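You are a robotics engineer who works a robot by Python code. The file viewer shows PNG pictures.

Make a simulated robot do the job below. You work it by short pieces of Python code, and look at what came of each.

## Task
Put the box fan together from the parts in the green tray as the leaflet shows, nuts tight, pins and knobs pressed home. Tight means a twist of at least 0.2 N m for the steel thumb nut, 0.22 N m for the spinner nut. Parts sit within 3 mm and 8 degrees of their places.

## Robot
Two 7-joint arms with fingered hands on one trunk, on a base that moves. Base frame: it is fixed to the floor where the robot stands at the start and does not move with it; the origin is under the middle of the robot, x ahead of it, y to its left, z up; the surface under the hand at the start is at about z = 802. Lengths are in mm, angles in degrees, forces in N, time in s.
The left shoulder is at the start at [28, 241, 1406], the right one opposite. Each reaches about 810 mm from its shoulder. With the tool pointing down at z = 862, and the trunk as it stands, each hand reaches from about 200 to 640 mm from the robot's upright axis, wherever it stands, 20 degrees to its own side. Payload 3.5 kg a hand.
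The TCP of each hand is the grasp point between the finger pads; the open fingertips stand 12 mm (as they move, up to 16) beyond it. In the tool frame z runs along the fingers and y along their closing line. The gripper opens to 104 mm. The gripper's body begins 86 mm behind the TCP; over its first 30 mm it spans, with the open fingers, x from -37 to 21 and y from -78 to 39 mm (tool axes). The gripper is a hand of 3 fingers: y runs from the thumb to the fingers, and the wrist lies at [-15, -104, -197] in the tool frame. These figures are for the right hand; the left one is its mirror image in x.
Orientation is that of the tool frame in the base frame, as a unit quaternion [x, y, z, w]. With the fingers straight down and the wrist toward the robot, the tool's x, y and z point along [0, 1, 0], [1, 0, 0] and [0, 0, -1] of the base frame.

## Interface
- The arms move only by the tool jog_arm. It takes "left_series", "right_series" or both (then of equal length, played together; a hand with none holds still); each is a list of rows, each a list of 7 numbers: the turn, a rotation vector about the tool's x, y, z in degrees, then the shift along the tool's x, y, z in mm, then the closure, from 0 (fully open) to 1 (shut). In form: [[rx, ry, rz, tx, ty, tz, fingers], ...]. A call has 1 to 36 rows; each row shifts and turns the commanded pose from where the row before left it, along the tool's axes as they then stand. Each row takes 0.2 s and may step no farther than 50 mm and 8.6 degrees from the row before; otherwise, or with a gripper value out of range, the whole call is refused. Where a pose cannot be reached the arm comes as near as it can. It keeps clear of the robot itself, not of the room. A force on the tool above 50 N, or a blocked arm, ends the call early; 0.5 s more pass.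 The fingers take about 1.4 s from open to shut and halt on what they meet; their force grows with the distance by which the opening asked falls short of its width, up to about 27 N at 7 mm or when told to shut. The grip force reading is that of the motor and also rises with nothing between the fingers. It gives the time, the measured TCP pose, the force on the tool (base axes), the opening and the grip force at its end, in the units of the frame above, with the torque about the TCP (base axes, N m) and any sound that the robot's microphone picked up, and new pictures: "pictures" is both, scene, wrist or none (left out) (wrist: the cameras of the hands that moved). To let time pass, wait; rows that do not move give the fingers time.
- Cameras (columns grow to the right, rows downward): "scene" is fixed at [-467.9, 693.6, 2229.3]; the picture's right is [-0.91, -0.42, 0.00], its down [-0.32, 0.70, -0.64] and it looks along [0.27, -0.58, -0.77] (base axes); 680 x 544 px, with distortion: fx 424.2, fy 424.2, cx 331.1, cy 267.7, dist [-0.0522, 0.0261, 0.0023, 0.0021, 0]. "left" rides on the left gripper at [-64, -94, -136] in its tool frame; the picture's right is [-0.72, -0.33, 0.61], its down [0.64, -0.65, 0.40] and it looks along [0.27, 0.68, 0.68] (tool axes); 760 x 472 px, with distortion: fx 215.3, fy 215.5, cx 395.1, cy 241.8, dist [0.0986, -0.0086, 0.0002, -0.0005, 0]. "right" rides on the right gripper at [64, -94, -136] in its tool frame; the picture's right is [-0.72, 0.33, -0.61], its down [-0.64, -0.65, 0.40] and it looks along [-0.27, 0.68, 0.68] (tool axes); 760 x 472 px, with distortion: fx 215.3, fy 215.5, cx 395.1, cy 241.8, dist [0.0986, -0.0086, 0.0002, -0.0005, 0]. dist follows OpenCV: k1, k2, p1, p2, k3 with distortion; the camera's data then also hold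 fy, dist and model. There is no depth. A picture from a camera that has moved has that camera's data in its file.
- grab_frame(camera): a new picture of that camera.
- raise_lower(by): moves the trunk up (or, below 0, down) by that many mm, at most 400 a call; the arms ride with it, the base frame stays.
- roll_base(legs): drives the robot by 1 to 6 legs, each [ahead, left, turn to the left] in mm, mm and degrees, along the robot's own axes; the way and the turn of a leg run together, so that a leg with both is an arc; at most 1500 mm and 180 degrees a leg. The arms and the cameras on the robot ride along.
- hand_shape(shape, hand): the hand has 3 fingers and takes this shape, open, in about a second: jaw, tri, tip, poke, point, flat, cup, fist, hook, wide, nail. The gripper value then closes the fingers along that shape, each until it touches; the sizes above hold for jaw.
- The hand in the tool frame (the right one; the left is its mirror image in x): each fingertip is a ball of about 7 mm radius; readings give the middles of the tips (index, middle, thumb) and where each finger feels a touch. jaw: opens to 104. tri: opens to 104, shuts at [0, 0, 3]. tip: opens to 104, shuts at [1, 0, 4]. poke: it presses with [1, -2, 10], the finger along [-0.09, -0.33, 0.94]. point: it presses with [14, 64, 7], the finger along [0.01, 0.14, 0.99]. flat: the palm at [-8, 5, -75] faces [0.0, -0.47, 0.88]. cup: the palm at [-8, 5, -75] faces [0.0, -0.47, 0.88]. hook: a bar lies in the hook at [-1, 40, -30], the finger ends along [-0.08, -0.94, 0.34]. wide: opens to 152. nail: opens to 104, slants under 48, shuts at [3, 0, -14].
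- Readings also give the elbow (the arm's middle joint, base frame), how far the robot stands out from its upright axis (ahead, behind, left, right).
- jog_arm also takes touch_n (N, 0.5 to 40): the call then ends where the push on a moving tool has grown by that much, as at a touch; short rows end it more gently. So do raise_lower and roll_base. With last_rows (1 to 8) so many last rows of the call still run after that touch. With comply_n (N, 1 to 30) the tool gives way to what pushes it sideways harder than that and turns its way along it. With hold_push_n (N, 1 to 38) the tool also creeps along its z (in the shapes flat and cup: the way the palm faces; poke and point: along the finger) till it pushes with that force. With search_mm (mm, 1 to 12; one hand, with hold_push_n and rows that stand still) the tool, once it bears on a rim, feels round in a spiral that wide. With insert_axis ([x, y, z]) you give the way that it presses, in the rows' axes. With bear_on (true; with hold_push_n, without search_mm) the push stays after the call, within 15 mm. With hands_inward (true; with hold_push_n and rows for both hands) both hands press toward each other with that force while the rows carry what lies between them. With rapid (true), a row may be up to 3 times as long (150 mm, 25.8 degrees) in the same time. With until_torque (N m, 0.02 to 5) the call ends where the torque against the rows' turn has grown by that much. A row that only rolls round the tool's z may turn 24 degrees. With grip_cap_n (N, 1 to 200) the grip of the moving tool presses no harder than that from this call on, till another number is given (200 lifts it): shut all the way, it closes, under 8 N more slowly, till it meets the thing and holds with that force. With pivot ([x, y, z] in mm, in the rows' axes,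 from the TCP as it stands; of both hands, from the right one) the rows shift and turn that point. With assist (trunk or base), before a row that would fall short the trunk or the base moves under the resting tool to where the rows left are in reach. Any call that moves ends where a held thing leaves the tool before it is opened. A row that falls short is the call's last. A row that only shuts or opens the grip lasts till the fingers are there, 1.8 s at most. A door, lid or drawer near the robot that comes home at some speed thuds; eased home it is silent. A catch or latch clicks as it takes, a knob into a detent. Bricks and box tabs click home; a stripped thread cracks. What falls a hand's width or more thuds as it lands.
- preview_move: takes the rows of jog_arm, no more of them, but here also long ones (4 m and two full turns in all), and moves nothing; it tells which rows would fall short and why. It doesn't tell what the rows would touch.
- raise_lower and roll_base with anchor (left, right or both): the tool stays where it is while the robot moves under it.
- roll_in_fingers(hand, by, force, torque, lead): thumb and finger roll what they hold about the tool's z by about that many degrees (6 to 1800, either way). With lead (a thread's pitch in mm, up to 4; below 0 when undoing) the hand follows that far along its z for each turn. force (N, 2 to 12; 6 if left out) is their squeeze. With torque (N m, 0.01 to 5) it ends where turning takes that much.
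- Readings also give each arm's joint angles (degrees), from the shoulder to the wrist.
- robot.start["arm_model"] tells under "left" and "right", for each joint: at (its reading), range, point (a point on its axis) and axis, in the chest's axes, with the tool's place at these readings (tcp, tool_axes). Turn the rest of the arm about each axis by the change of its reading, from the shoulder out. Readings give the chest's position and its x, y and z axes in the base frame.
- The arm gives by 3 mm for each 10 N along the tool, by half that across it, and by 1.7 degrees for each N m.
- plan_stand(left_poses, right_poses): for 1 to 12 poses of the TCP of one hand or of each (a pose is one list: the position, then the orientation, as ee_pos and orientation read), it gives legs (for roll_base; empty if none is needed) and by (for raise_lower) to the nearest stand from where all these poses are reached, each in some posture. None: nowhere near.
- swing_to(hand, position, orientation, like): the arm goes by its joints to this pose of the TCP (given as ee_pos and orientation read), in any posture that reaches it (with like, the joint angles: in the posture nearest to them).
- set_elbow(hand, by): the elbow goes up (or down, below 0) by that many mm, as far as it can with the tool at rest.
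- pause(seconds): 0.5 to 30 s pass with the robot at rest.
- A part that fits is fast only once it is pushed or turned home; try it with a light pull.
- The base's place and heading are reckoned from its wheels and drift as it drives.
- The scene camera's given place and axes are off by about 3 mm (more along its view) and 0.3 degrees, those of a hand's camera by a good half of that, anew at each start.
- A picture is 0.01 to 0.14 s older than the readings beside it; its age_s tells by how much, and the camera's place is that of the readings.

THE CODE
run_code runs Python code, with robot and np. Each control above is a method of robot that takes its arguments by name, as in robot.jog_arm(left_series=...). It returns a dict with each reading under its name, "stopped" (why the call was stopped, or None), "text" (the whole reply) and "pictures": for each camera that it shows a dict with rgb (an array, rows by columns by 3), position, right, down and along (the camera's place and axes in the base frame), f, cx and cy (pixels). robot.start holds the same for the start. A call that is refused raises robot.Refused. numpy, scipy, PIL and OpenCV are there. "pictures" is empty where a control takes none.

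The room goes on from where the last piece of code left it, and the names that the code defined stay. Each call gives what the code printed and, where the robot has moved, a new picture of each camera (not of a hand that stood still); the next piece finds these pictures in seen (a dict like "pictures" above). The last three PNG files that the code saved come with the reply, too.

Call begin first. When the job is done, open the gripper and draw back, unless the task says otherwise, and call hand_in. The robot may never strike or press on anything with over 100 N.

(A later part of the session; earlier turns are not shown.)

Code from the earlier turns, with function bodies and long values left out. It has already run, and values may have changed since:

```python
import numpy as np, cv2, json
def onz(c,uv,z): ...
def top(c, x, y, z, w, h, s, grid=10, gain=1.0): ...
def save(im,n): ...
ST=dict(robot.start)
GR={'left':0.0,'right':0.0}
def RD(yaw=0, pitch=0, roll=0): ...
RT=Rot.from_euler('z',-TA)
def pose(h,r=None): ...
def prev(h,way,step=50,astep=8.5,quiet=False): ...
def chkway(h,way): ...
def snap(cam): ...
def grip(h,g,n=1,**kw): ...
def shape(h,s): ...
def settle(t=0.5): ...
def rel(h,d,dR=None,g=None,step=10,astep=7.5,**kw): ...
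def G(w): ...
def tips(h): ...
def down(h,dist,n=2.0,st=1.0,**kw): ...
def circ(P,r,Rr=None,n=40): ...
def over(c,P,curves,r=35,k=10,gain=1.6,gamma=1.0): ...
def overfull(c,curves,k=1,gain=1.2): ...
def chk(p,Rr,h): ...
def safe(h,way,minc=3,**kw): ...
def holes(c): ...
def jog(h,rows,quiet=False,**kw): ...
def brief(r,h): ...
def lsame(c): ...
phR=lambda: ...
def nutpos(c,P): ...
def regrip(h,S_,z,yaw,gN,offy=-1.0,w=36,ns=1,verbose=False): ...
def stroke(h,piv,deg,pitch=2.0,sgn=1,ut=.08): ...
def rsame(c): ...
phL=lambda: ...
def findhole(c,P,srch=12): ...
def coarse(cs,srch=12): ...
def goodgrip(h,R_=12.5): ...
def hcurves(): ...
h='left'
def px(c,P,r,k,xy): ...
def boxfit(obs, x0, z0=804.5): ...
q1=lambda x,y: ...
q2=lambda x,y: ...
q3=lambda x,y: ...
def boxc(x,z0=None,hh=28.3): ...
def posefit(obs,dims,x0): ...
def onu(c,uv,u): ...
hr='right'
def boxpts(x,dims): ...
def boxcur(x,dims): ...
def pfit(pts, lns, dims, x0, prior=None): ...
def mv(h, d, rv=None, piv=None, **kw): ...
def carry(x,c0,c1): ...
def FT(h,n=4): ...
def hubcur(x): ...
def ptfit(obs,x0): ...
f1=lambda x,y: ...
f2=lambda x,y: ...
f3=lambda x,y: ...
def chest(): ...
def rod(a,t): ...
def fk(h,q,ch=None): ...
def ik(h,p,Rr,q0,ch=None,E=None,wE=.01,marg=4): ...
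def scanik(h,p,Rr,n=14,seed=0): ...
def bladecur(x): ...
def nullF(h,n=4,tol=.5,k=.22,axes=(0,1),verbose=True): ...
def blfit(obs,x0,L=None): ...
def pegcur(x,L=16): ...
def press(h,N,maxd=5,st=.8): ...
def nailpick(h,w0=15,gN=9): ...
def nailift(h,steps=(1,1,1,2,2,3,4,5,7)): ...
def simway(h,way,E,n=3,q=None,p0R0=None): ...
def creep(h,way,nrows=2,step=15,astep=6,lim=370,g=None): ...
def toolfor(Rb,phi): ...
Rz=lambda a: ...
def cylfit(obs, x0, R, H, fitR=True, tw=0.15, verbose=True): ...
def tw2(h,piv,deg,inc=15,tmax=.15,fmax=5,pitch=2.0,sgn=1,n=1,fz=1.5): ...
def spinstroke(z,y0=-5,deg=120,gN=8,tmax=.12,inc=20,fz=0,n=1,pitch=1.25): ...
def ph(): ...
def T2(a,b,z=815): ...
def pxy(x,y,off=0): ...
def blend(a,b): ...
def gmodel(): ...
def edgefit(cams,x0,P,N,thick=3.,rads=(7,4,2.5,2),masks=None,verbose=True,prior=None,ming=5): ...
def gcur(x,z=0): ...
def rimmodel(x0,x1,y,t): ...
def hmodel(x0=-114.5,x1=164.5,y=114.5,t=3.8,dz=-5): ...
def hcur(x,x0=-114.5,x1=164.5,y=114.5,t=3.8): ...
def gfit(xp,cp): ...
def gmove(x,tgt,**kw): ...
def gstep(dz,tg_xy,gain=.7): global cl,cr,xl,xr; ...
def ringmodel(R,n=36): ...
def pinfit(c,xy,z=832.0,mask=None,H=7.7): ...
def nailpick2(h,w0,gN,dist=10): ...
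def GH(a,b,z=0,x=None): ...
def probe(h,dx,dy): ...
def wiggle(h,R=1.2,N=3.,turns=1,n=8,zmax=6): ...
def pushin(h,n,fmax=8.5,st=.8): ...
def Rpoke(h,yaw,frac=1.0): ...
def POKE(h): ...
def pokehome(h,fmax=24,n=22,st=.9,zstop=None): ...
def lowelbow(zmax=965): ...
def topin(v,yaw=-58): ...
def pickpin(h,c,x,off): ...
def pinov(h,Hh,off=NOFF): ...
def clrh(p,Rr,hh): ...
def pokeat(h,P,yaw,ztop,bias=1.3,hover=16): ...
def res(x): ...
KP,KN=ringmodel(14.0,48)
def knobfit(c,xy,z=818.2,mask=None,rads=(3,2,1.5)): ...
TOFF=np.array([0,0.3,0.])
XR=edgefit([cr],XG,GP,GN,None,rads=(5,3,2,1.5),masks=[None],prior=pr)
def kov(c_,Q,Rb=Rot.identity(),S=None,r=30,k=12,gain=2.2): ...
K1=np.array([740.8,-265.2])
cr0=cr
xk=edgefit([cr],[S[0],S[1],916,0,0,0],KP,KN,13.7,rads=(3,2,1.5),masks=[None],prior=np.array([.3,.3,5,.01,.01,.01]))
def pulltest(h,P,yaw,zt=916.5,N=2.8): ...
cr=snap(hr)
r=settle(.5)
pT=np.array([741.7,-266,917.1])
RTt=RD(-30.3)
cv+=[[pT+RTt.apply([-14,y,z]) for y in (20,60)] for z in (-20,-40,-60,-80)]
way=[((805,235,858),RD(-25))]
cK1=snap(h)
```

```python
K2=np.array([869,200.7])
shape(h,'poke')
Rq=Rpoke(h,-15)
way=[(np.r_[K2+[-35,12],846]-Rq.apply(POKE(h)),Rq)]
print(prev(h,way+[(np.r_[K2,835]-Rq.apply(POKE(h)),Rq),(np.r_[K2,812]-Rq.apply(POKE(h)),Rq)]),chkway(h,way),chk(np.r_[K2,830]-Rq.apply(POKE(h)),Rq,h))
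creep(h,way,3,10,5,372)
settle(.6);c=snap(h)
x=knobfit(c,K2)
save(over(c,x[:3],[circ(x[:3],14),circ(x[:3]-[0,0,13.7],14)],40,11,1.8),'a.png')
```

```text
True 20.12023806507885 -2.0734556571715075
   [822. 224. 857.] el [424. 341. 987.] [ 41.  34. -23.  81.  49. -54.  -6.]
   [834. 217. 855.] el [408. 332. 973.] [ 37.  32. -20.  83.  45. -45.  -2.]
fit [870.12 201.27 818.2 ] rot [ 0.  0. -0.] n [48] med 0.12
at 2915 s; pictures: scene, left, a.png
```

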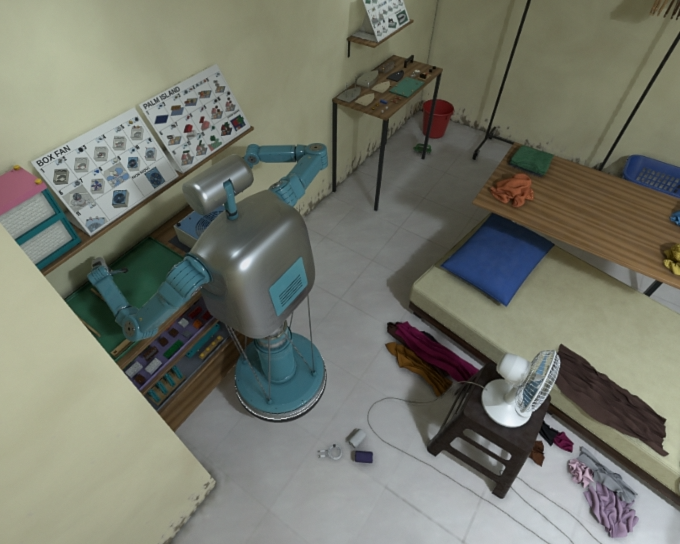

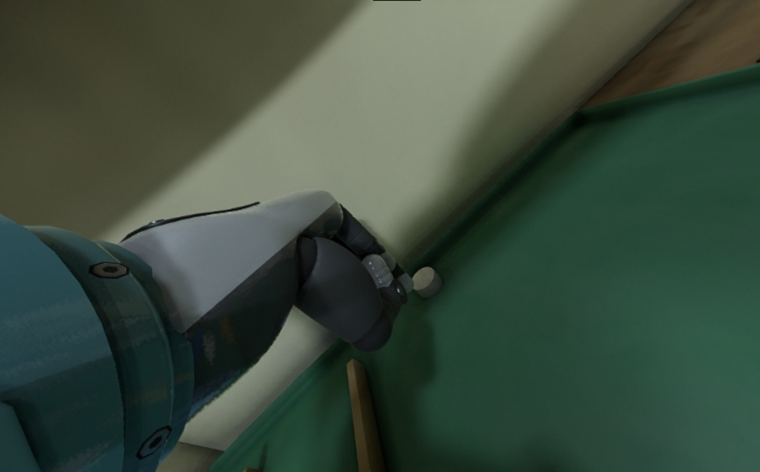

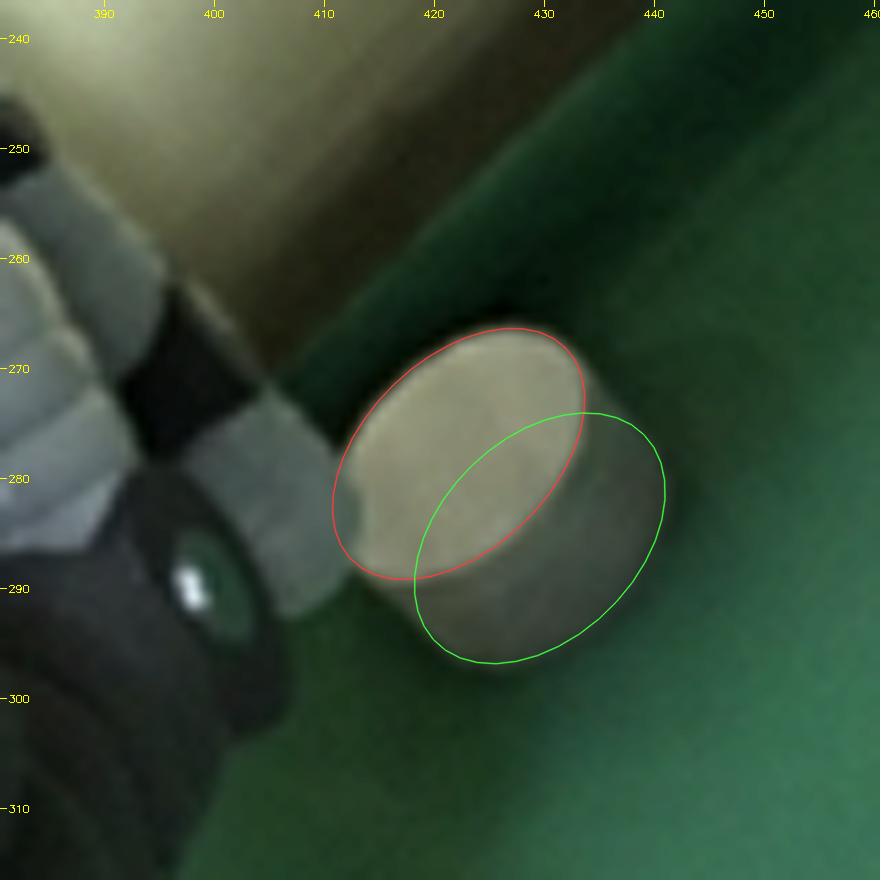

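```python
K2=x[:2].copy();pt,Rt=c['tool']
d=np.r_[K2+[1.5,0],832]-Rt.apply(POKE(h))-pt;print(d)
rel(h,d,step=4,touch_n=3)
p,Rr=pose(h);d=np.r_[K2+[1.5,0],822]-Rr.apply(POKE(h))-p;print(d);rel(h,d,step=3,quiet=True)
down(h,8,1.5,.6)
F=press(h,1.5,3,.6)
R0=pose(h)[1];dd=R0.inv().apply([-2,0,0])
jog(h,[[0,0,0,*map(float,dd),GR[h]]]*6);r=settle(.5);brief(r,h)
c=snap(h);p,Rr=pose(h);t=p+Rr.apply(POKE(h))
x=knobfit(c,K2+[-10,0],rads=(6,3,2,1.5))
save(over(c,x[:3],[circ(x[:3],14),circ(x[:3]-[0,0,13.7],14)],40,11,1.8),'a.png');print(t)
```

```text
[ 36.64 -13.32 -13.32]
t2917.3 left p [871.5 202.9 842.5] yaw -14.0 z [0.294, -0.173, -0.94] F [ 1.3 -0.3 -0.3] T [ 0.01 -0.01  0.  ] w 0.0 gf 0.0 el [444. 306. 980.]  
[ -0.73   0.58 -10.53]
t2920.6 left p [869.7 203.9 828.8] yaw -14.0 z [0.294, -0.173, -0.94] F [-0.   0.1  0.6] T [-0.01  0.02 -0.01] w 0.0 gf 0.1 el [440. 306. 979.] touch [[-1.7, -4.4, 7.8], None, None] STOP:stopped in row 8 (left hand): the force on the tool changed by as much as was asked; the commanded pose now li
   z 828.5 F [-0.1  0.   1.6] w 0.0
t2923.9 left p [858.2 204.3 829. ] yaw -14.0 z [0.294, -0.173, -0.94] F [ 1.1 -0.8  1.5] T [ 0.02 -0.01  0.02] w 0.0 gf 0.1 el [429. 311. 970.] touch [[-1.9, -0.8, 8.6], None, None] 
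t2924.4 left p [858.2 204.3 828.9] yaw -14.0 z [0.294, -0.173, -0.94] F [-0.3  0.   2.2] T [ 0.    0.   -0.02] w 0.0 gf 0.0 el [432. 312. 971.] touch [[-1.8, -1.9, 8.7], None, None] 
fit [856.22 200.8  818.2 ] rot [-0. -0.  0.] n [37] med 0.13
[859.07 202.09 818.93]
at 2924 s; pictures: scene, left, a.png
```

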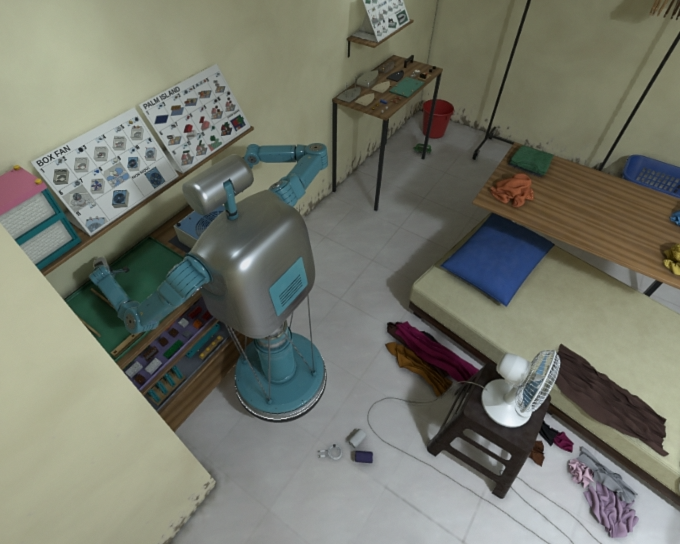

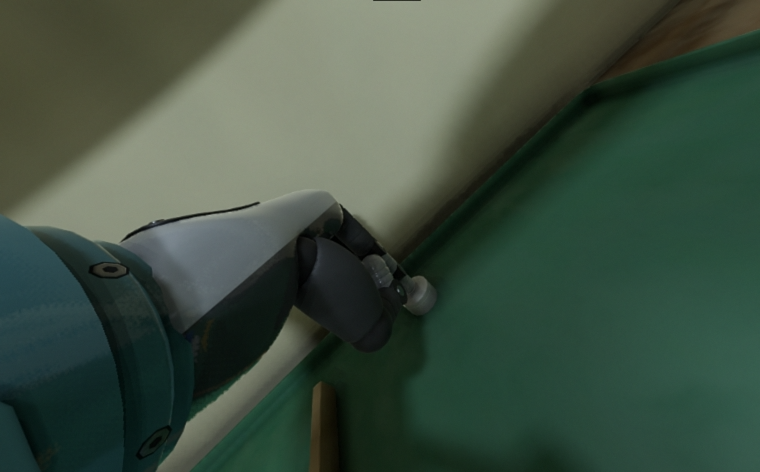

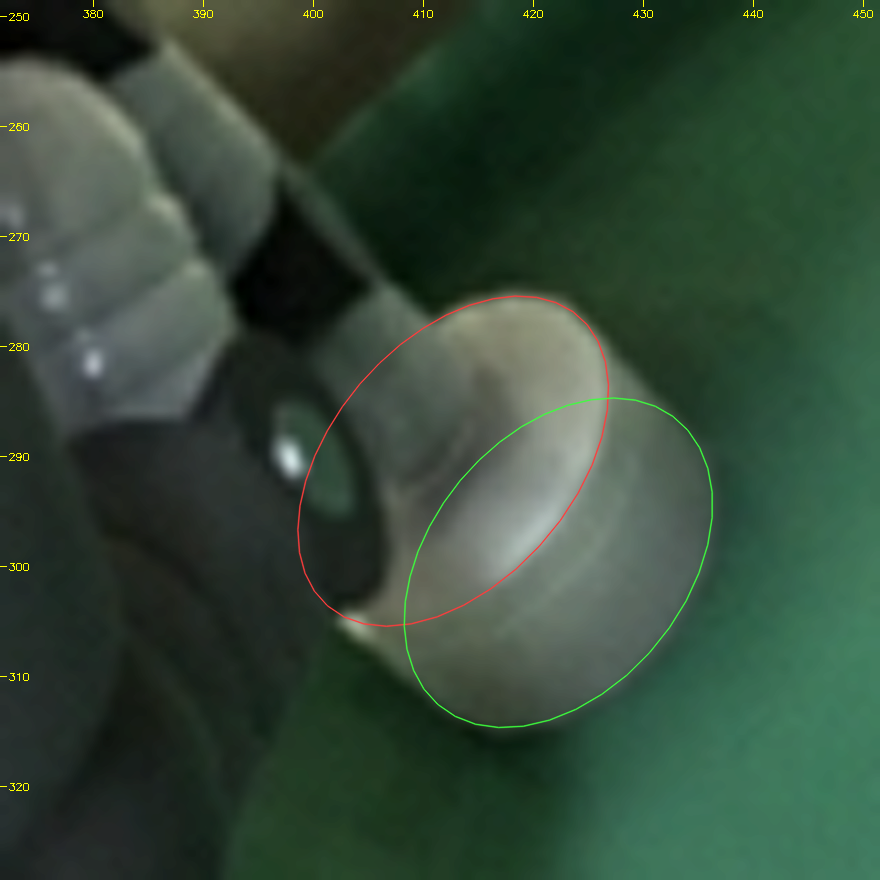

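```python
for k in range(4):
    R0=pose(h)[1];dd=R0.inv().apply([-2.5,-.6,0])
    jog(h,[[0,0,0,*map(float,dd),GR[h]]]*6,quiet=True);r=settle(.5);brief(r,h)
    F=RT.apply(r[h+'_mean force'])
    if F[2]<.7 or F[2]>4.5: break
rel(h,[0,0,8],step=2,quiet=True);rel(h,[0,0,20],step=6)
settle(.5);c=snap(h);p,Rr=pose(h);t=p+Rr.apply(POKE(h))
x=knobfit(c,t[:2]-[2,1],rads=(6,3,2,1.5))
save(over(c,x[:3],[circ(x[:3],14),circ(x[:3]-[0,0,13.7],14)],40,11,1.8),'a.png');K2=x[:2].copy()
```

```text
t2926.6 left p [843.  200.5 827.3] yaw -14.1 z [0.297, -0.173, -0.939] F [ 0.8 -0.3  2.6] T [ 0.02  0.01 -0.03] w 0.0 gf 0.1 el [418. 315. 963.] touch [[-2.1, -0.1, 9.1], None, None] 
t2928.7 left p [828.4 196.3 828.7] yaw -13.9 z [0.297, -0.173, -0.939] F [ 0.4 -0.2  2.3] T [ 0.    0.   -0.04] w 0.0 gf 0.1 el [406. 320. 958.] touch [[-2.7, -1.4, 9.0], None, None] 
t2930.7 left p [813.1 192.5 827.8] yaw -13.9 z [0.295, -0.173, -0.94] F [ 0.9 -0.1  2.8] T [ 0.   -0.01 -0.01] w 0.0 gf 0.1 el [390. 325. 952.] touch [[-1.4, -7.3, 6.7], None, None] 
t2932.7 left p [798.6 189.4 826.8] yaw -14.0 z [0.294, -0.17, -0.94] F [0.7 0.1 2.9] T [0.04 0.03 0.03] w 0.0 gf 0.0 el [377. 329. 947.] touch [[-3.5, -8.8, 5.2], None, None] 
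t2935.1 left p [798.5 188.9 854.9] yaw -13.9 z [0.293, -0.171, -0.941] F [-1.   0.7  0.3] T [ 0.01 -0.03  0.01] w 0.0 gf 0.1 el [382. 332. 952.]  
fit [798.14 188.6  818.2 ] rot [-0.  0. -0.] n [23] med 0.24
at 2936 s; pictures: scene, left, a.png
```

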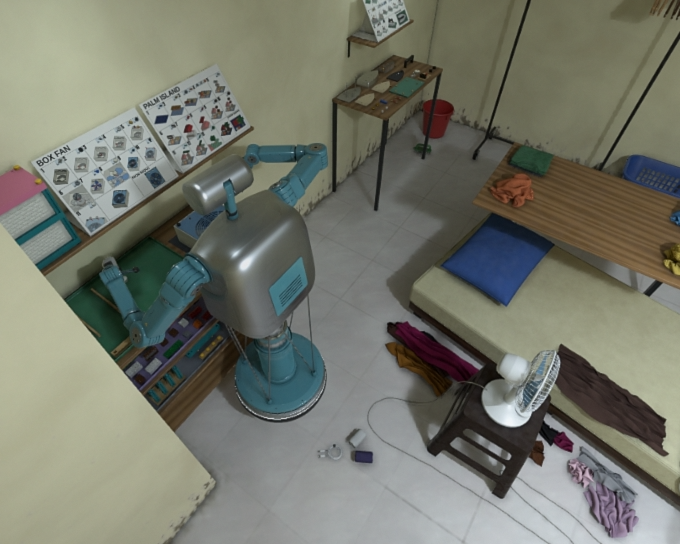

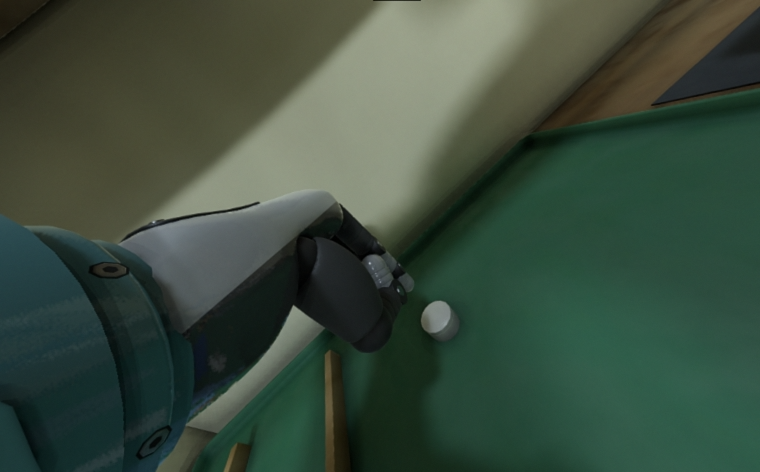

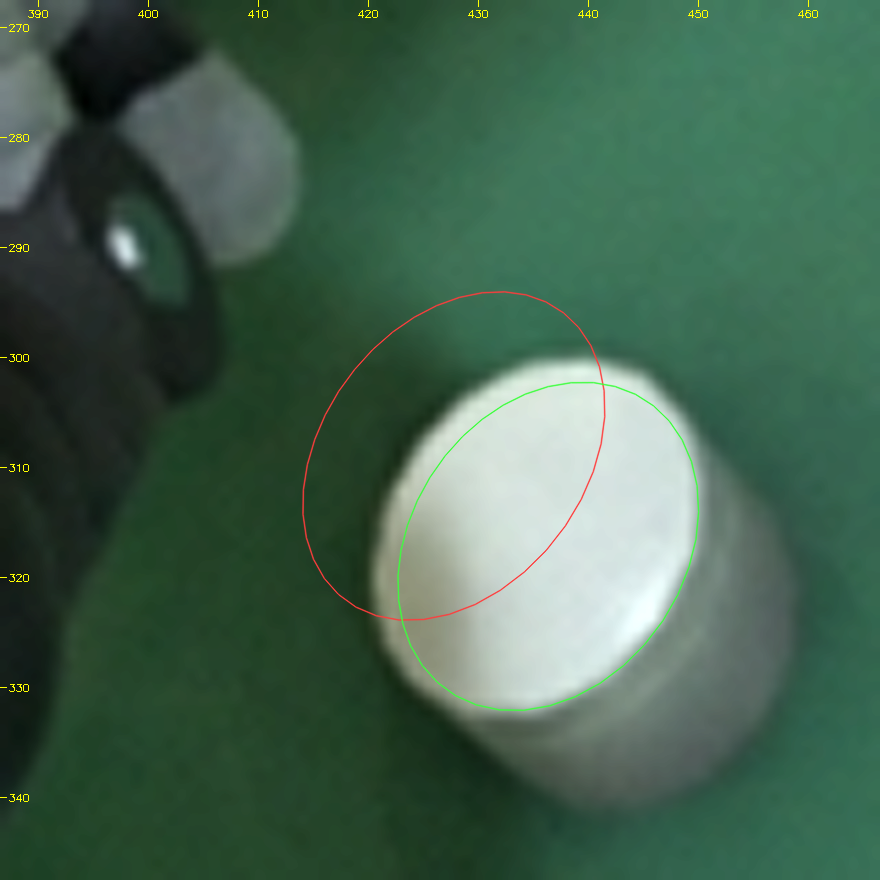

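```python
x=knobfit(c,onz(c,(435.2,316.4),818.2)[:2]);K2=x[:2].copy()
Rq=RD(-20)
way=[(np.r_[K2,862],Rq)];print(prev(h,way+[(np.r_[K2,814],Rq)]),chkway(h,way))
creep(h,way,3,8,5,372)
shape(h,'tri');grip(h,G(42),1,grip_cap_n=4,quiet=True)
creep(h,[(np.r_[K2,836]-Rq.apply(TOFF),Rq)],4,8,6,372)
settle(.6);c=snap(h);tips(h)
x=knobfit(c,K2)
pt,Rt=c['tool']
save(over(c,x[:3],[circ(x[:3],14),circ(x[:3]-[0,0,13.7],14)],45,10,1.5),'a.png');print(Rt.inv().apply(x[:3]-pt))
```

```text
fit [786.84 187.38 818.2 ] rot [-0.  0.  0.] n [48] med 0.21
True 17.595818985866657
   [790. 189. 859.] el [413. 331. 973.] [ 38.  32. -23.  92.  39. -63.   5.]
   [784. 187. 863.] el [437. 330. 988.] [ 44.  31. -27.  89.  40. -72.   3.]
   [788. 188. 835.] el [434. 321. 982.] [ 43.  30. -27.  86.  39. -68.   2.]
  tips [[-9.3, 27.4, 4.5], [9.1, 28.3, 3.9], [0.7, -28.9, 2.7]]
fit [785.76 188.65 818.2 ] rot [0. 0. 0.] n [46] med 0.28
[-0.83 -2.05 17.37]
at 2942 s; pictures: scene, left, a.png
```

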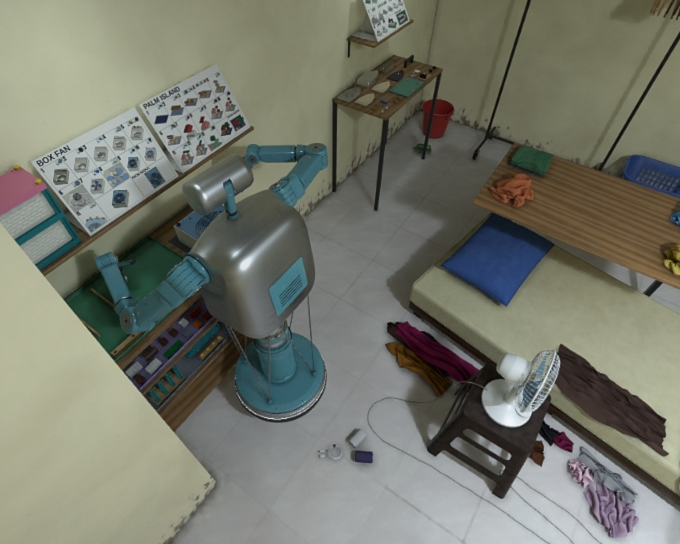

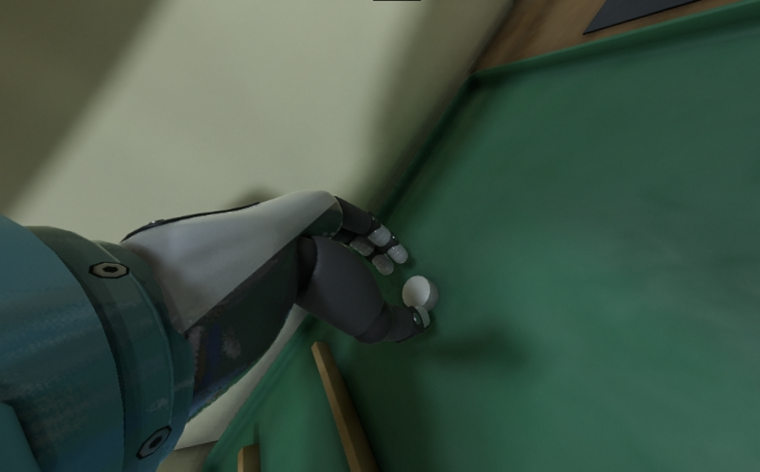

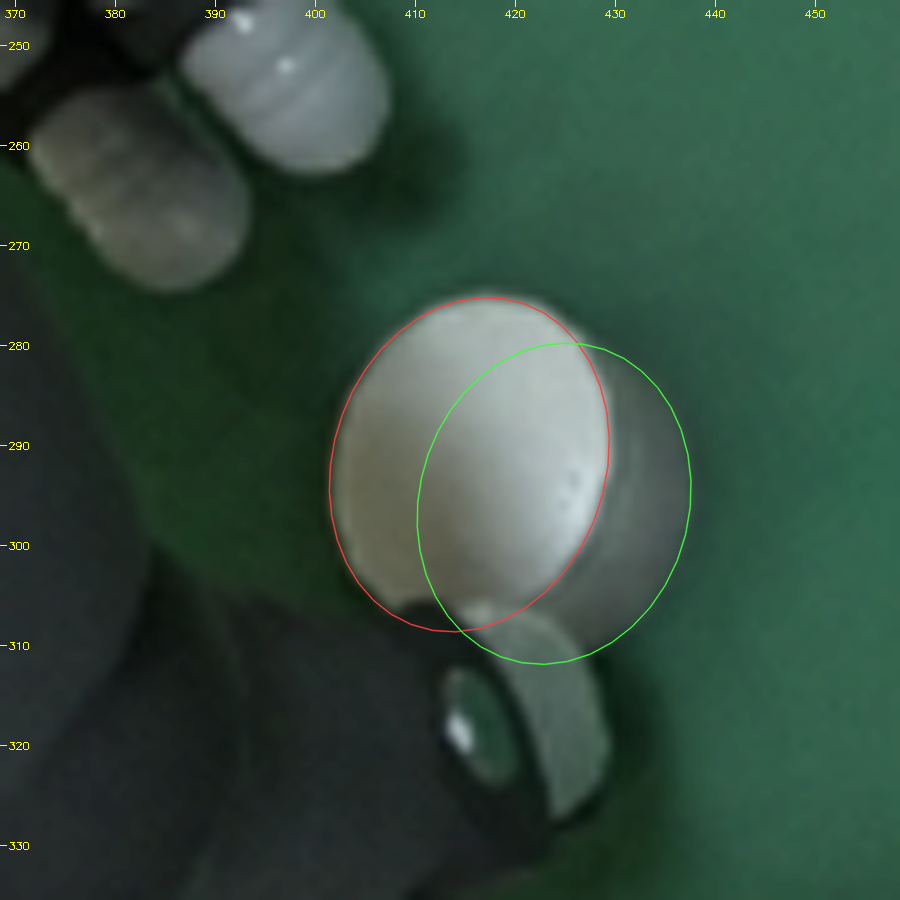

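```python
d=np.r_[x[:2],822]-Rt.apply([0.2,0.0,0])-pt;print(d)
rel(h,d,step=4,quiet=True)
down(h,9,1.5,.7)
r=settle(.5);brief(r,h)
z=pose(h)[0][2]
if z>818.2:
    down(h,z-814.5,1.5,.6);r=settle(.5);brief(r,h)
assert pose(h)[0][2]<818.5
rel(h,[0,0,.5],quiet=True)
grip(h,1.0,4,grip_cap_n=4);tips(h)
nullF(h,2,tol=.7)
grip(h,1.0,2,grip_cap_n=7);grip(h,1.0,2,grip_cap_n=10);tips(h)
nullF(h,2,tol=.7)
t=ST.get(h+'_touch');assert t and all(t)
ok=nailift(h,(2,4,8,12));print(ok)
c=snap(h);pt,Rt=c['tool']
Q=pt+Rt.apply([.1,.4,-1.5])
save(np.hstack([kov(c,Q,gain=1.5),over(c,Q-[0,0,8],[],30,12,1.5)]),'a.png')
```

```text
[ -2.27  -0.28 -13.57]
t2945.8 left p [785.5 187.7 815.9] yaw -19.9 z [-0.001, 0.002, -1.0] F [ 0.3  0.2 -0.1] T [-0.    0.01  0.01] w 42.7 gf 0.0 el [429. 320. 976.] touch [None, None, [-4.2, -33.0, 11.5]] STOP:stopped in row 11 (left hand): the force on the tool changed by as much as was asked; the commanded pose now l
t2946.3 left p [785.5 187.8 815.9] yaw -19.9 z [0.0, 0.0, -1.0] F [-0.3 -0.4  0.2] T [ 0.01 -0.01 -0.03] w 42.7 gf 0.0 el [429. 320. 976.] touch [None, None, [-3.9, -33.0, 12.8]] 
t2948.5 left p [785.5 187.9 816.3] yaw -19.9 z [0.0, 0.0, -1.0] F [-0.3  0.   0.2] T [-0.01  0.02 -0.01] w 20.2 gf 2.8 el [429. 320. 976.] touch [[-6.0, 11.6, 1.9], [6.4, 12.7, 4.6], [0.9, -14.5, 2.1]] 
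  tips [[-8.6, 16.4, 3.5], [9.2, 16.5, 3.9], [0.7, -20.1, 2.7]]
   F [ 0.03 -0.   -0.05] p [785.5 187.9 816.3]
t2949.8 left p [785.5 187.8 816.2] yaw -19.9 z [0.0, 0.0, -1.0] F [-0.1 -0.2  0.6] T [0.01 0.01 0.  ] w 20.7 gf 5.2 el [429. 320. 976.] touch [[-5.5, 12.3, 3.2], [6.9, 11.3, 3.1], [0.1, -14.3, 2.0]] 
t2950.4 left p [785.5 187.8 816.3] yaw -19.9 z [0.0, 0.0, -1.0] F [ 0.3 -0.3  0.5] T [0.   0.03 0.03] w 19.1 gf 7.1 el [429. 320. 976.] touch [[-5.8, 11.9, 2.5], [8.3, 11.2, 3.5], [-0.7, -13.8, 1.7]] 
  tips [[-8.6, 16.4, 3.5], [8.9, 16.0, 3.9], [-1.2, -18.4, 2.5]]
   F [-0.08  0.22 -0.05] p [785.5 187.8 816.2]
   z 818.3 F [-0.3  0.1  0. ] w 19.1 [[-6.2, 12.1, 3.8], [6.6, 12.0, 3.9], [-0.7, -14.3, 1.9]]
   z 821.5 F [-0.1 -0.1 -0.2] w 19.1 [[-6.3, 12.2, 2.9], [7.5, 12.6, 2.7], [0.6, -13.4, 2.1]]
   z 830.1 F [ 0.5  0.  -0.2] w 19.1 [[-5.6, 12.3, 2.8], [7.4, 12.1, 2.4], [-0.2, -13.8, 1.8]]
   z 842.1 F [-0.  -0.1 -0.1] w 18.2 [[-5.5, 11.8, 3.0], [7.8, 11.5, 2.6], [1.8, -13.8, 1.8]]
True
at 2958 s; pictures: scene, left, a.png
```

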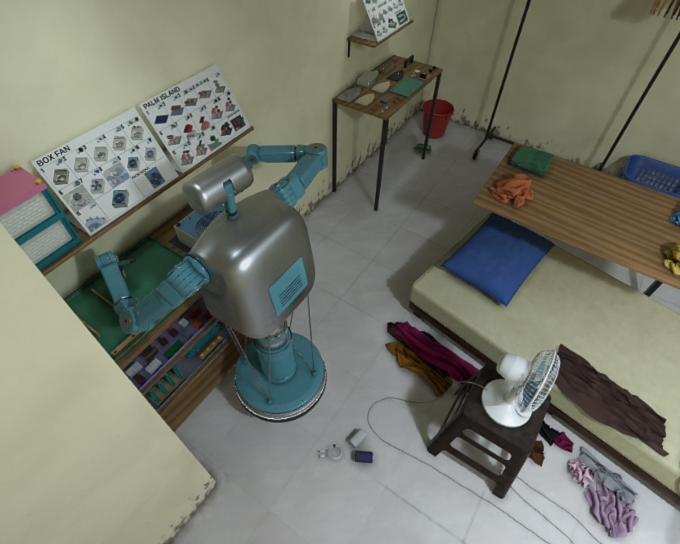

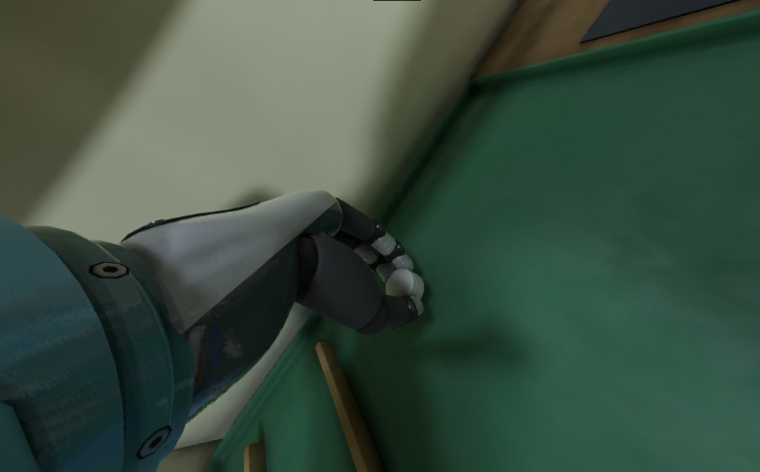

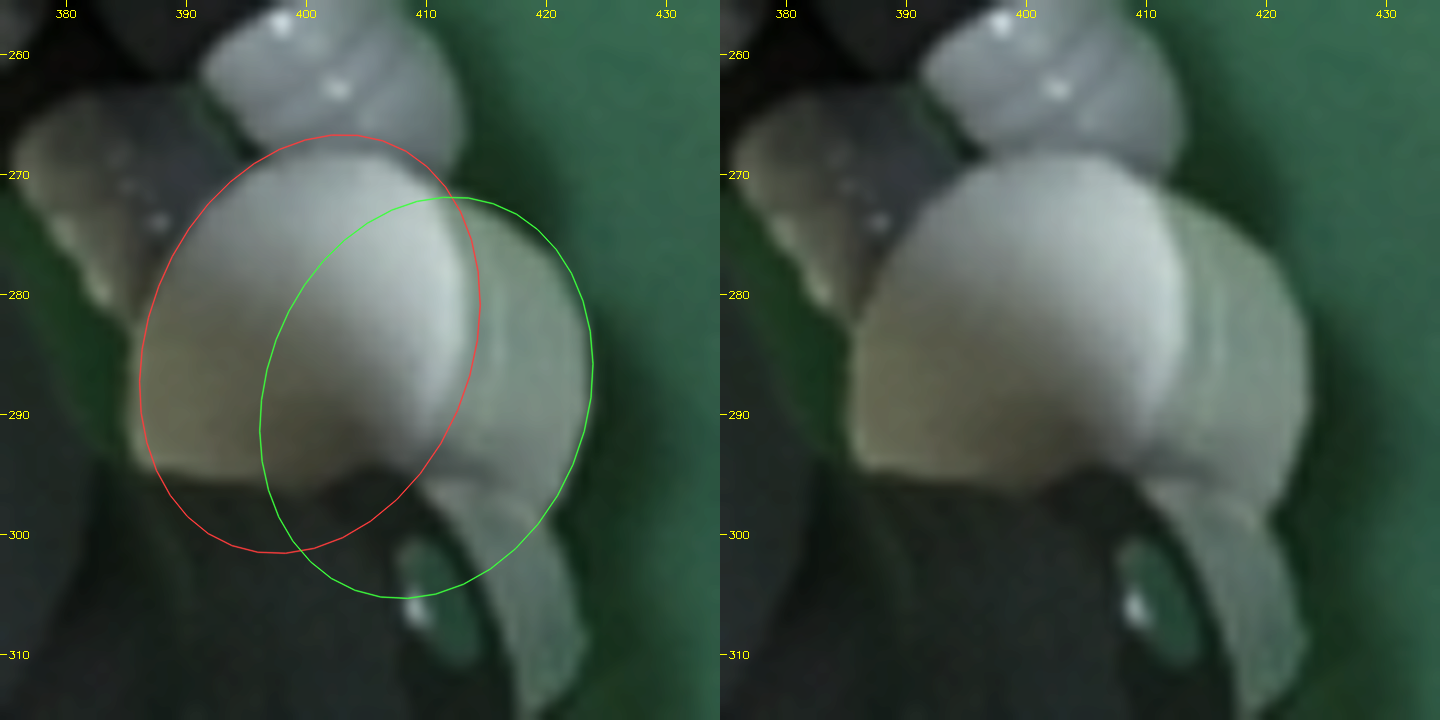

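```python
Rq=RD(-22);SLl=GH(138,40,0,XR)
way=[((690,120,870),Rq),((665,20,935),Rq),((680,-110,948),Rq),(np.r_[SLl[:2]+[-38,14],934],Rq)]
print(prev(h,way+[(np.r_[SLl[:2],930],Rq),(np.r_[SLl[:2],910],Rq)]),chkway(h,way))
creep(h,way,5,16,6,378)
settle(.6);c=snap(h);cr=snap(hr);brief(ST,h)
pt,Rt=c['tool'];KOFF=np.array([.5,.3,12.2]);Q=pt+Rt.apply(KOFF)+[0,0,13.7]
save(np.hstack([kov(c,Q,S=SLl,r=40,k=9),kov(cr,Q,S=SLl,r=30,k=12)]),'a.png')
```

```text
True 36.71954773485233
   [724. 146. 860.] el [405. 330. 966.] [ 36.  32. -28. 106.  35. -77.  13.]
   [683.  95. 886.] el [407. 315. 958.] [ 35.  29. -31. 118.  30. -87.  21.]
   [667.  32. 927.] el [442. 270. 960.] [ 42.  20. -37. 121.  26. -98.  28.]
   [671. -38. 940.] el [481. 223. 981.] [  51.   12.  -48.  114.   23. -100.   37.]
   [ 681. -111.  948.] el [ 513.  184. 1025.] [ 63.   5. -60. 102.  26. -96.  47.]
   [ 704. -172.  933.] el [ 531.  137. 1058.] [ 70.  -3. -68.  85.  29. -86.  52.]
t2967.5 left p [ 703.9 -171.7  933.1] yaw -21.9 z [0.003, 0.003, -1.0] F [-0.1 -0.3 -0. ] T [ 0.01 -0.01  0.01] w 18.9 gf 7.4 el [ 532.  136. 1061.] touch [[-6.0, 11.4, 2.4], [7.7, 11.8, 4.1], [0.6, -13.4, 1.9]]
at 2967 s; pictures: scene, left, a.png
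```

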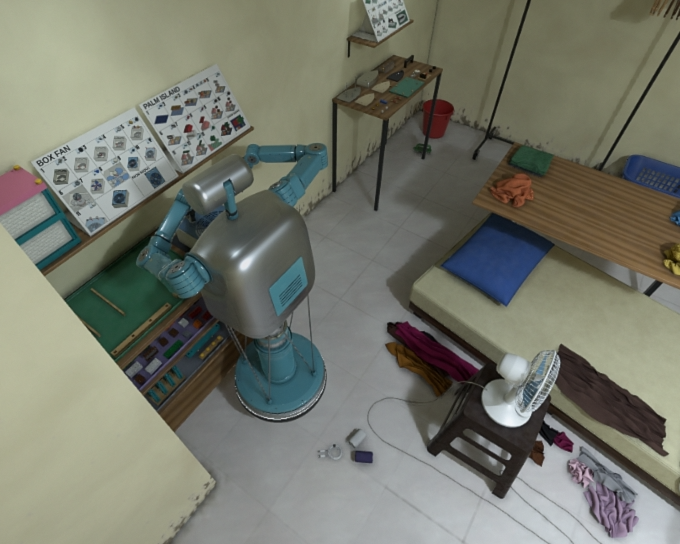

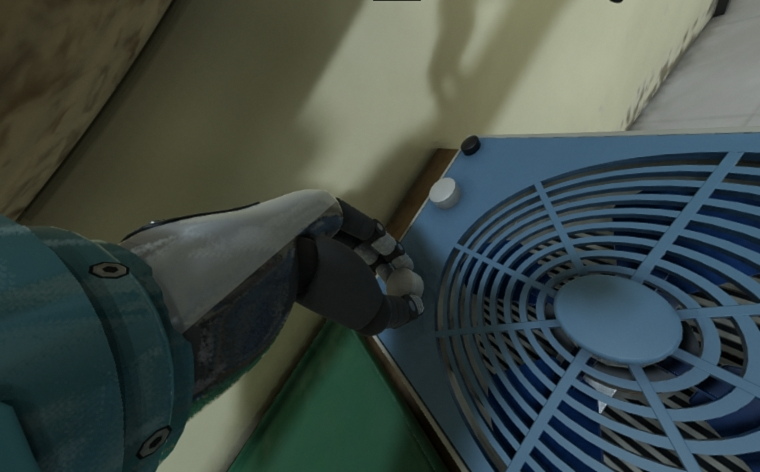

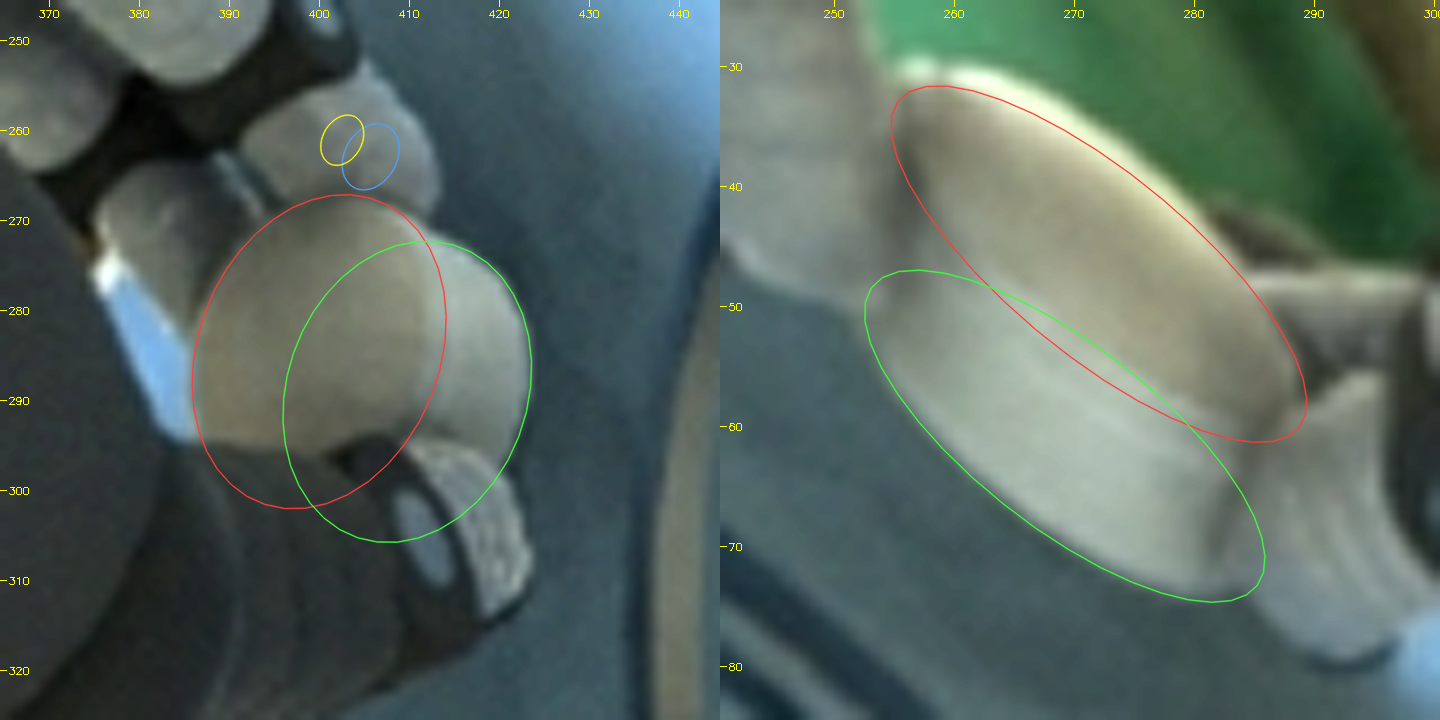

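```python
x1=edgefit([c],[*K1,916.5,0,0,0],KP,KN,13.7,rads=(3,2,1.5),masks=[None],prior=np.array([3,3,.02,.01,.01,.01]))
print('shaft by right cam',SLl)
d=np.r_[SLl[:2],916]-Rt.apply(KOFF)-pt;print(d)
assert chkway(h,[(pose(h)[0]+d,None)])>4
rel(h,d,step=6);settle(.6)
c=snap(h);cr=snap(hr);pt,Rt=c['tool'];B=pt+Rt.apply(KOFF);print('bottom',B,'shaft',SLl)
x1=edgefit([c],[*K1,916.5,0,0,0],KP,KN,13.7,rads=(3,2,1.5),masks=[None],prior=np.array([3,3,.02,.01,.01,.01]))
Q=B+[0,0,13.7]
save(np.hstack([kov(c,Q,S=SLl),kov(cr,Q,S=SLl,r=24,k=15)]),'a.png')
save(np.hstack([over(c,x1[:3]-[0,0,7],[circ(x1[:3],14),circ(x1[:3]-[0,0,13.7],14)],30,12,1.5),over(cr,Q-[0,0,8],[],24,15,2.2)]),'b.png')
```

```text
fit [ 739.98 -264.71  916.5 ] rot [-0. -0.  0.] n [47] med 0.37
shaft by right cam [ 741.12 -185.51  901.06]
[ 37.13 -14.29  -5.53]
t2969.3 left p [ 740.1 -186.2  927.3] yaw -22.0 z [0.002, 0.001, -1.0] F [-0.5 -0.1  0.5] T [-0.01  0.02  0.02] w 18.9 gf 7.2 el [ 545.  128. 1102.] touch [[-6.1, 11.3, 2.7], [8.3, 12.2, 4.5], [1.4, -13.4, 3.1]] 
bottom [ 741.   -184.96  914.93] shaft [ 741.12 -185.51  901.06]
fit [ 740.36 -264.94  916.5 ] rot [ 0. -0. -0.] n [46] med 0.29
at 2970 s; pictures: scene, left, a.png, b.png
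```

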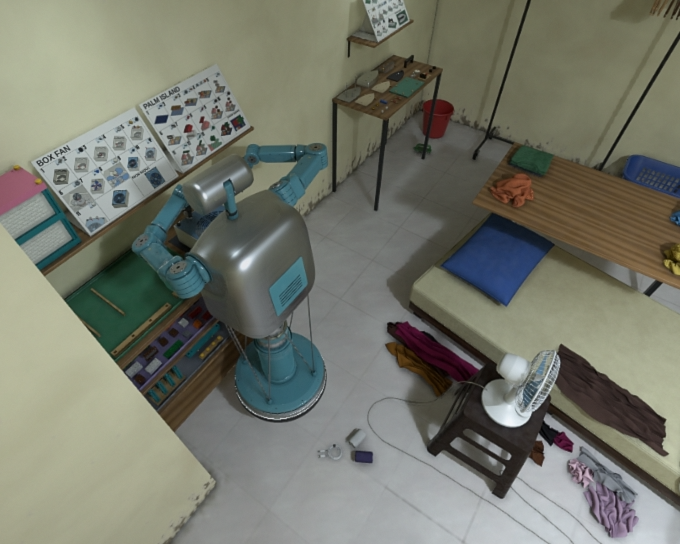

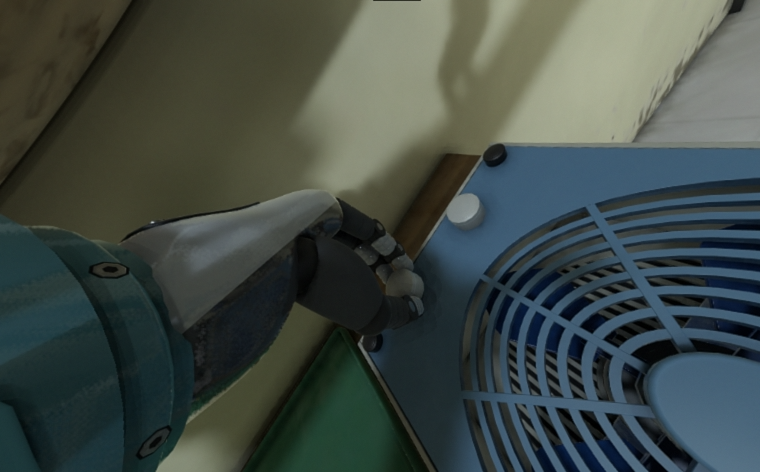

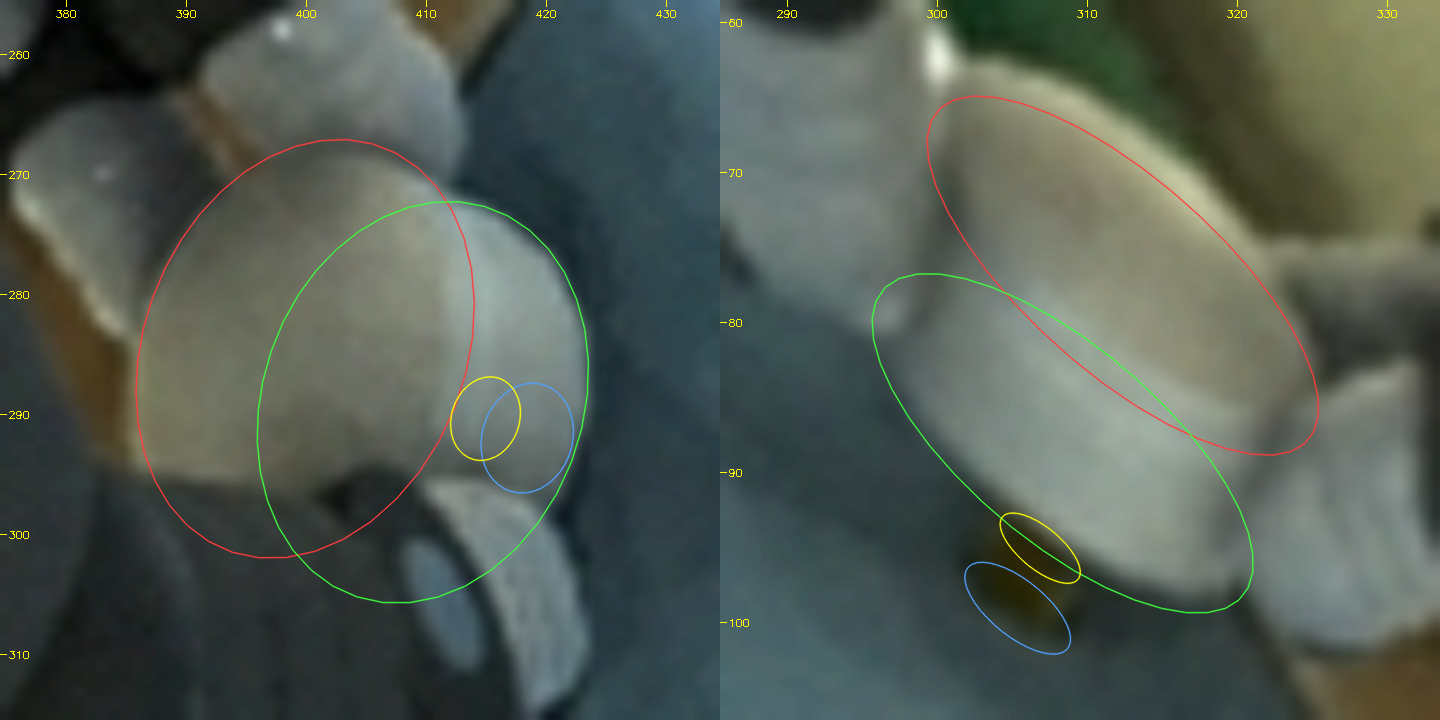

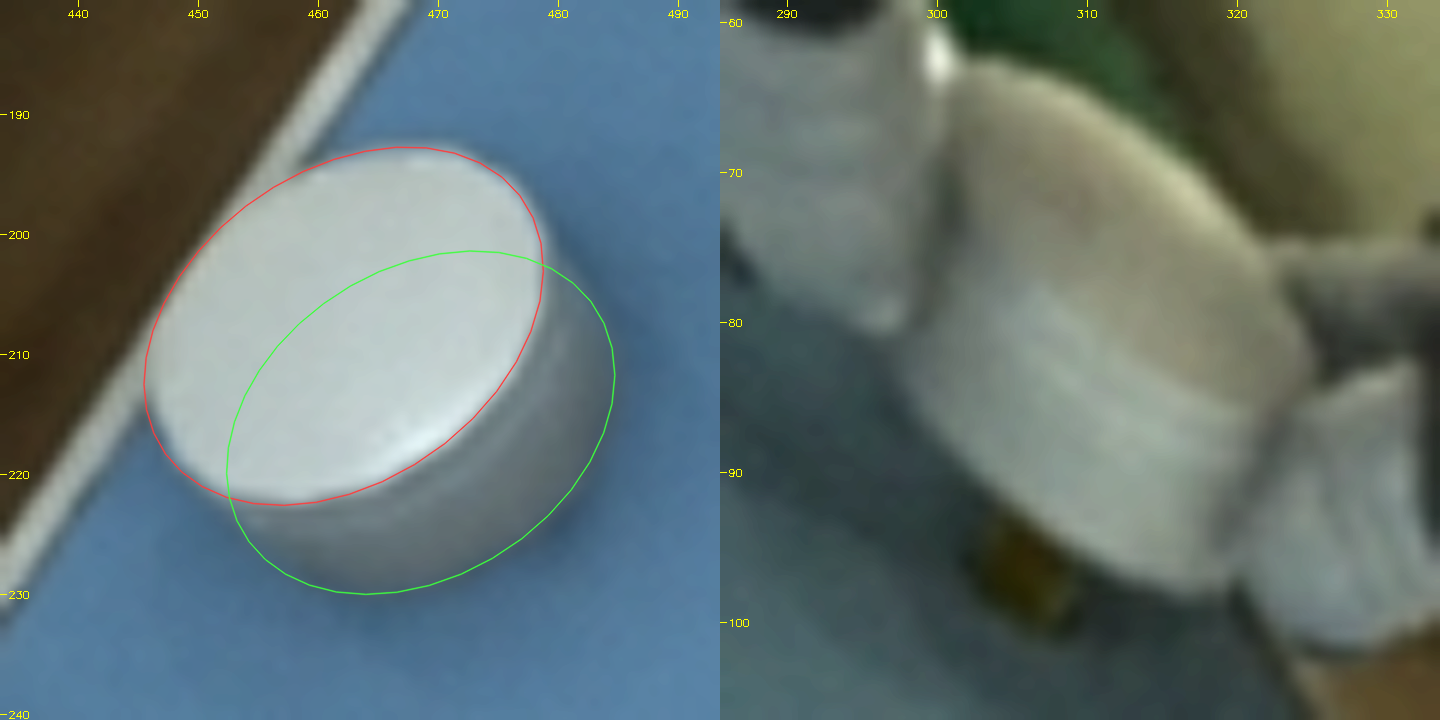

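```python
rel(h,[0,-.3,-1],quiet=True)
down(h,12.5,1.8,.7)
F=pushin(h,3,fmax=2.0)
c=snap(h);cr=snap(hr);pt,Rt=c['tool'];B=pt+Rt.apply(KOFF);print('bottom',B);Q=B+[0,0,13.7]
save(np.hstack([kov(c,Q,S=SLl),kov(cr,Q,S=SLl,r=24,k=15)]),'a.png')
```

```text
t2972.2 left p [ 740.9 -186.2  924.6] yaw -21.9 z [0.003, 0.003, -1.0] F [0.5 0.2 0.3] T [-0.01 -0.01  0.01] w 19.0 gf 7.8 el [ 554.  129. 1131.] touch [[-5.9, 10.9, 2.9], [8.3, 11.4, 2.8], [0.1, -13.7, 2.1]] STOP:stopped in row 7 (left hand): the force on the tool changed by as much as was asked; the commanded pose now li
  F [ 0.  -0.4  2.5] [ 740.8 -186.2  924.4] 18.6 10.2 [[-5.7, 10.6, 3.4], [8.1, 10.3, 3.8], [0.5, -14.0, 1.7]]
bottom [ 741.18 -185.54  912.15]
at 2973 s; pictures: scene, left, a.png
```

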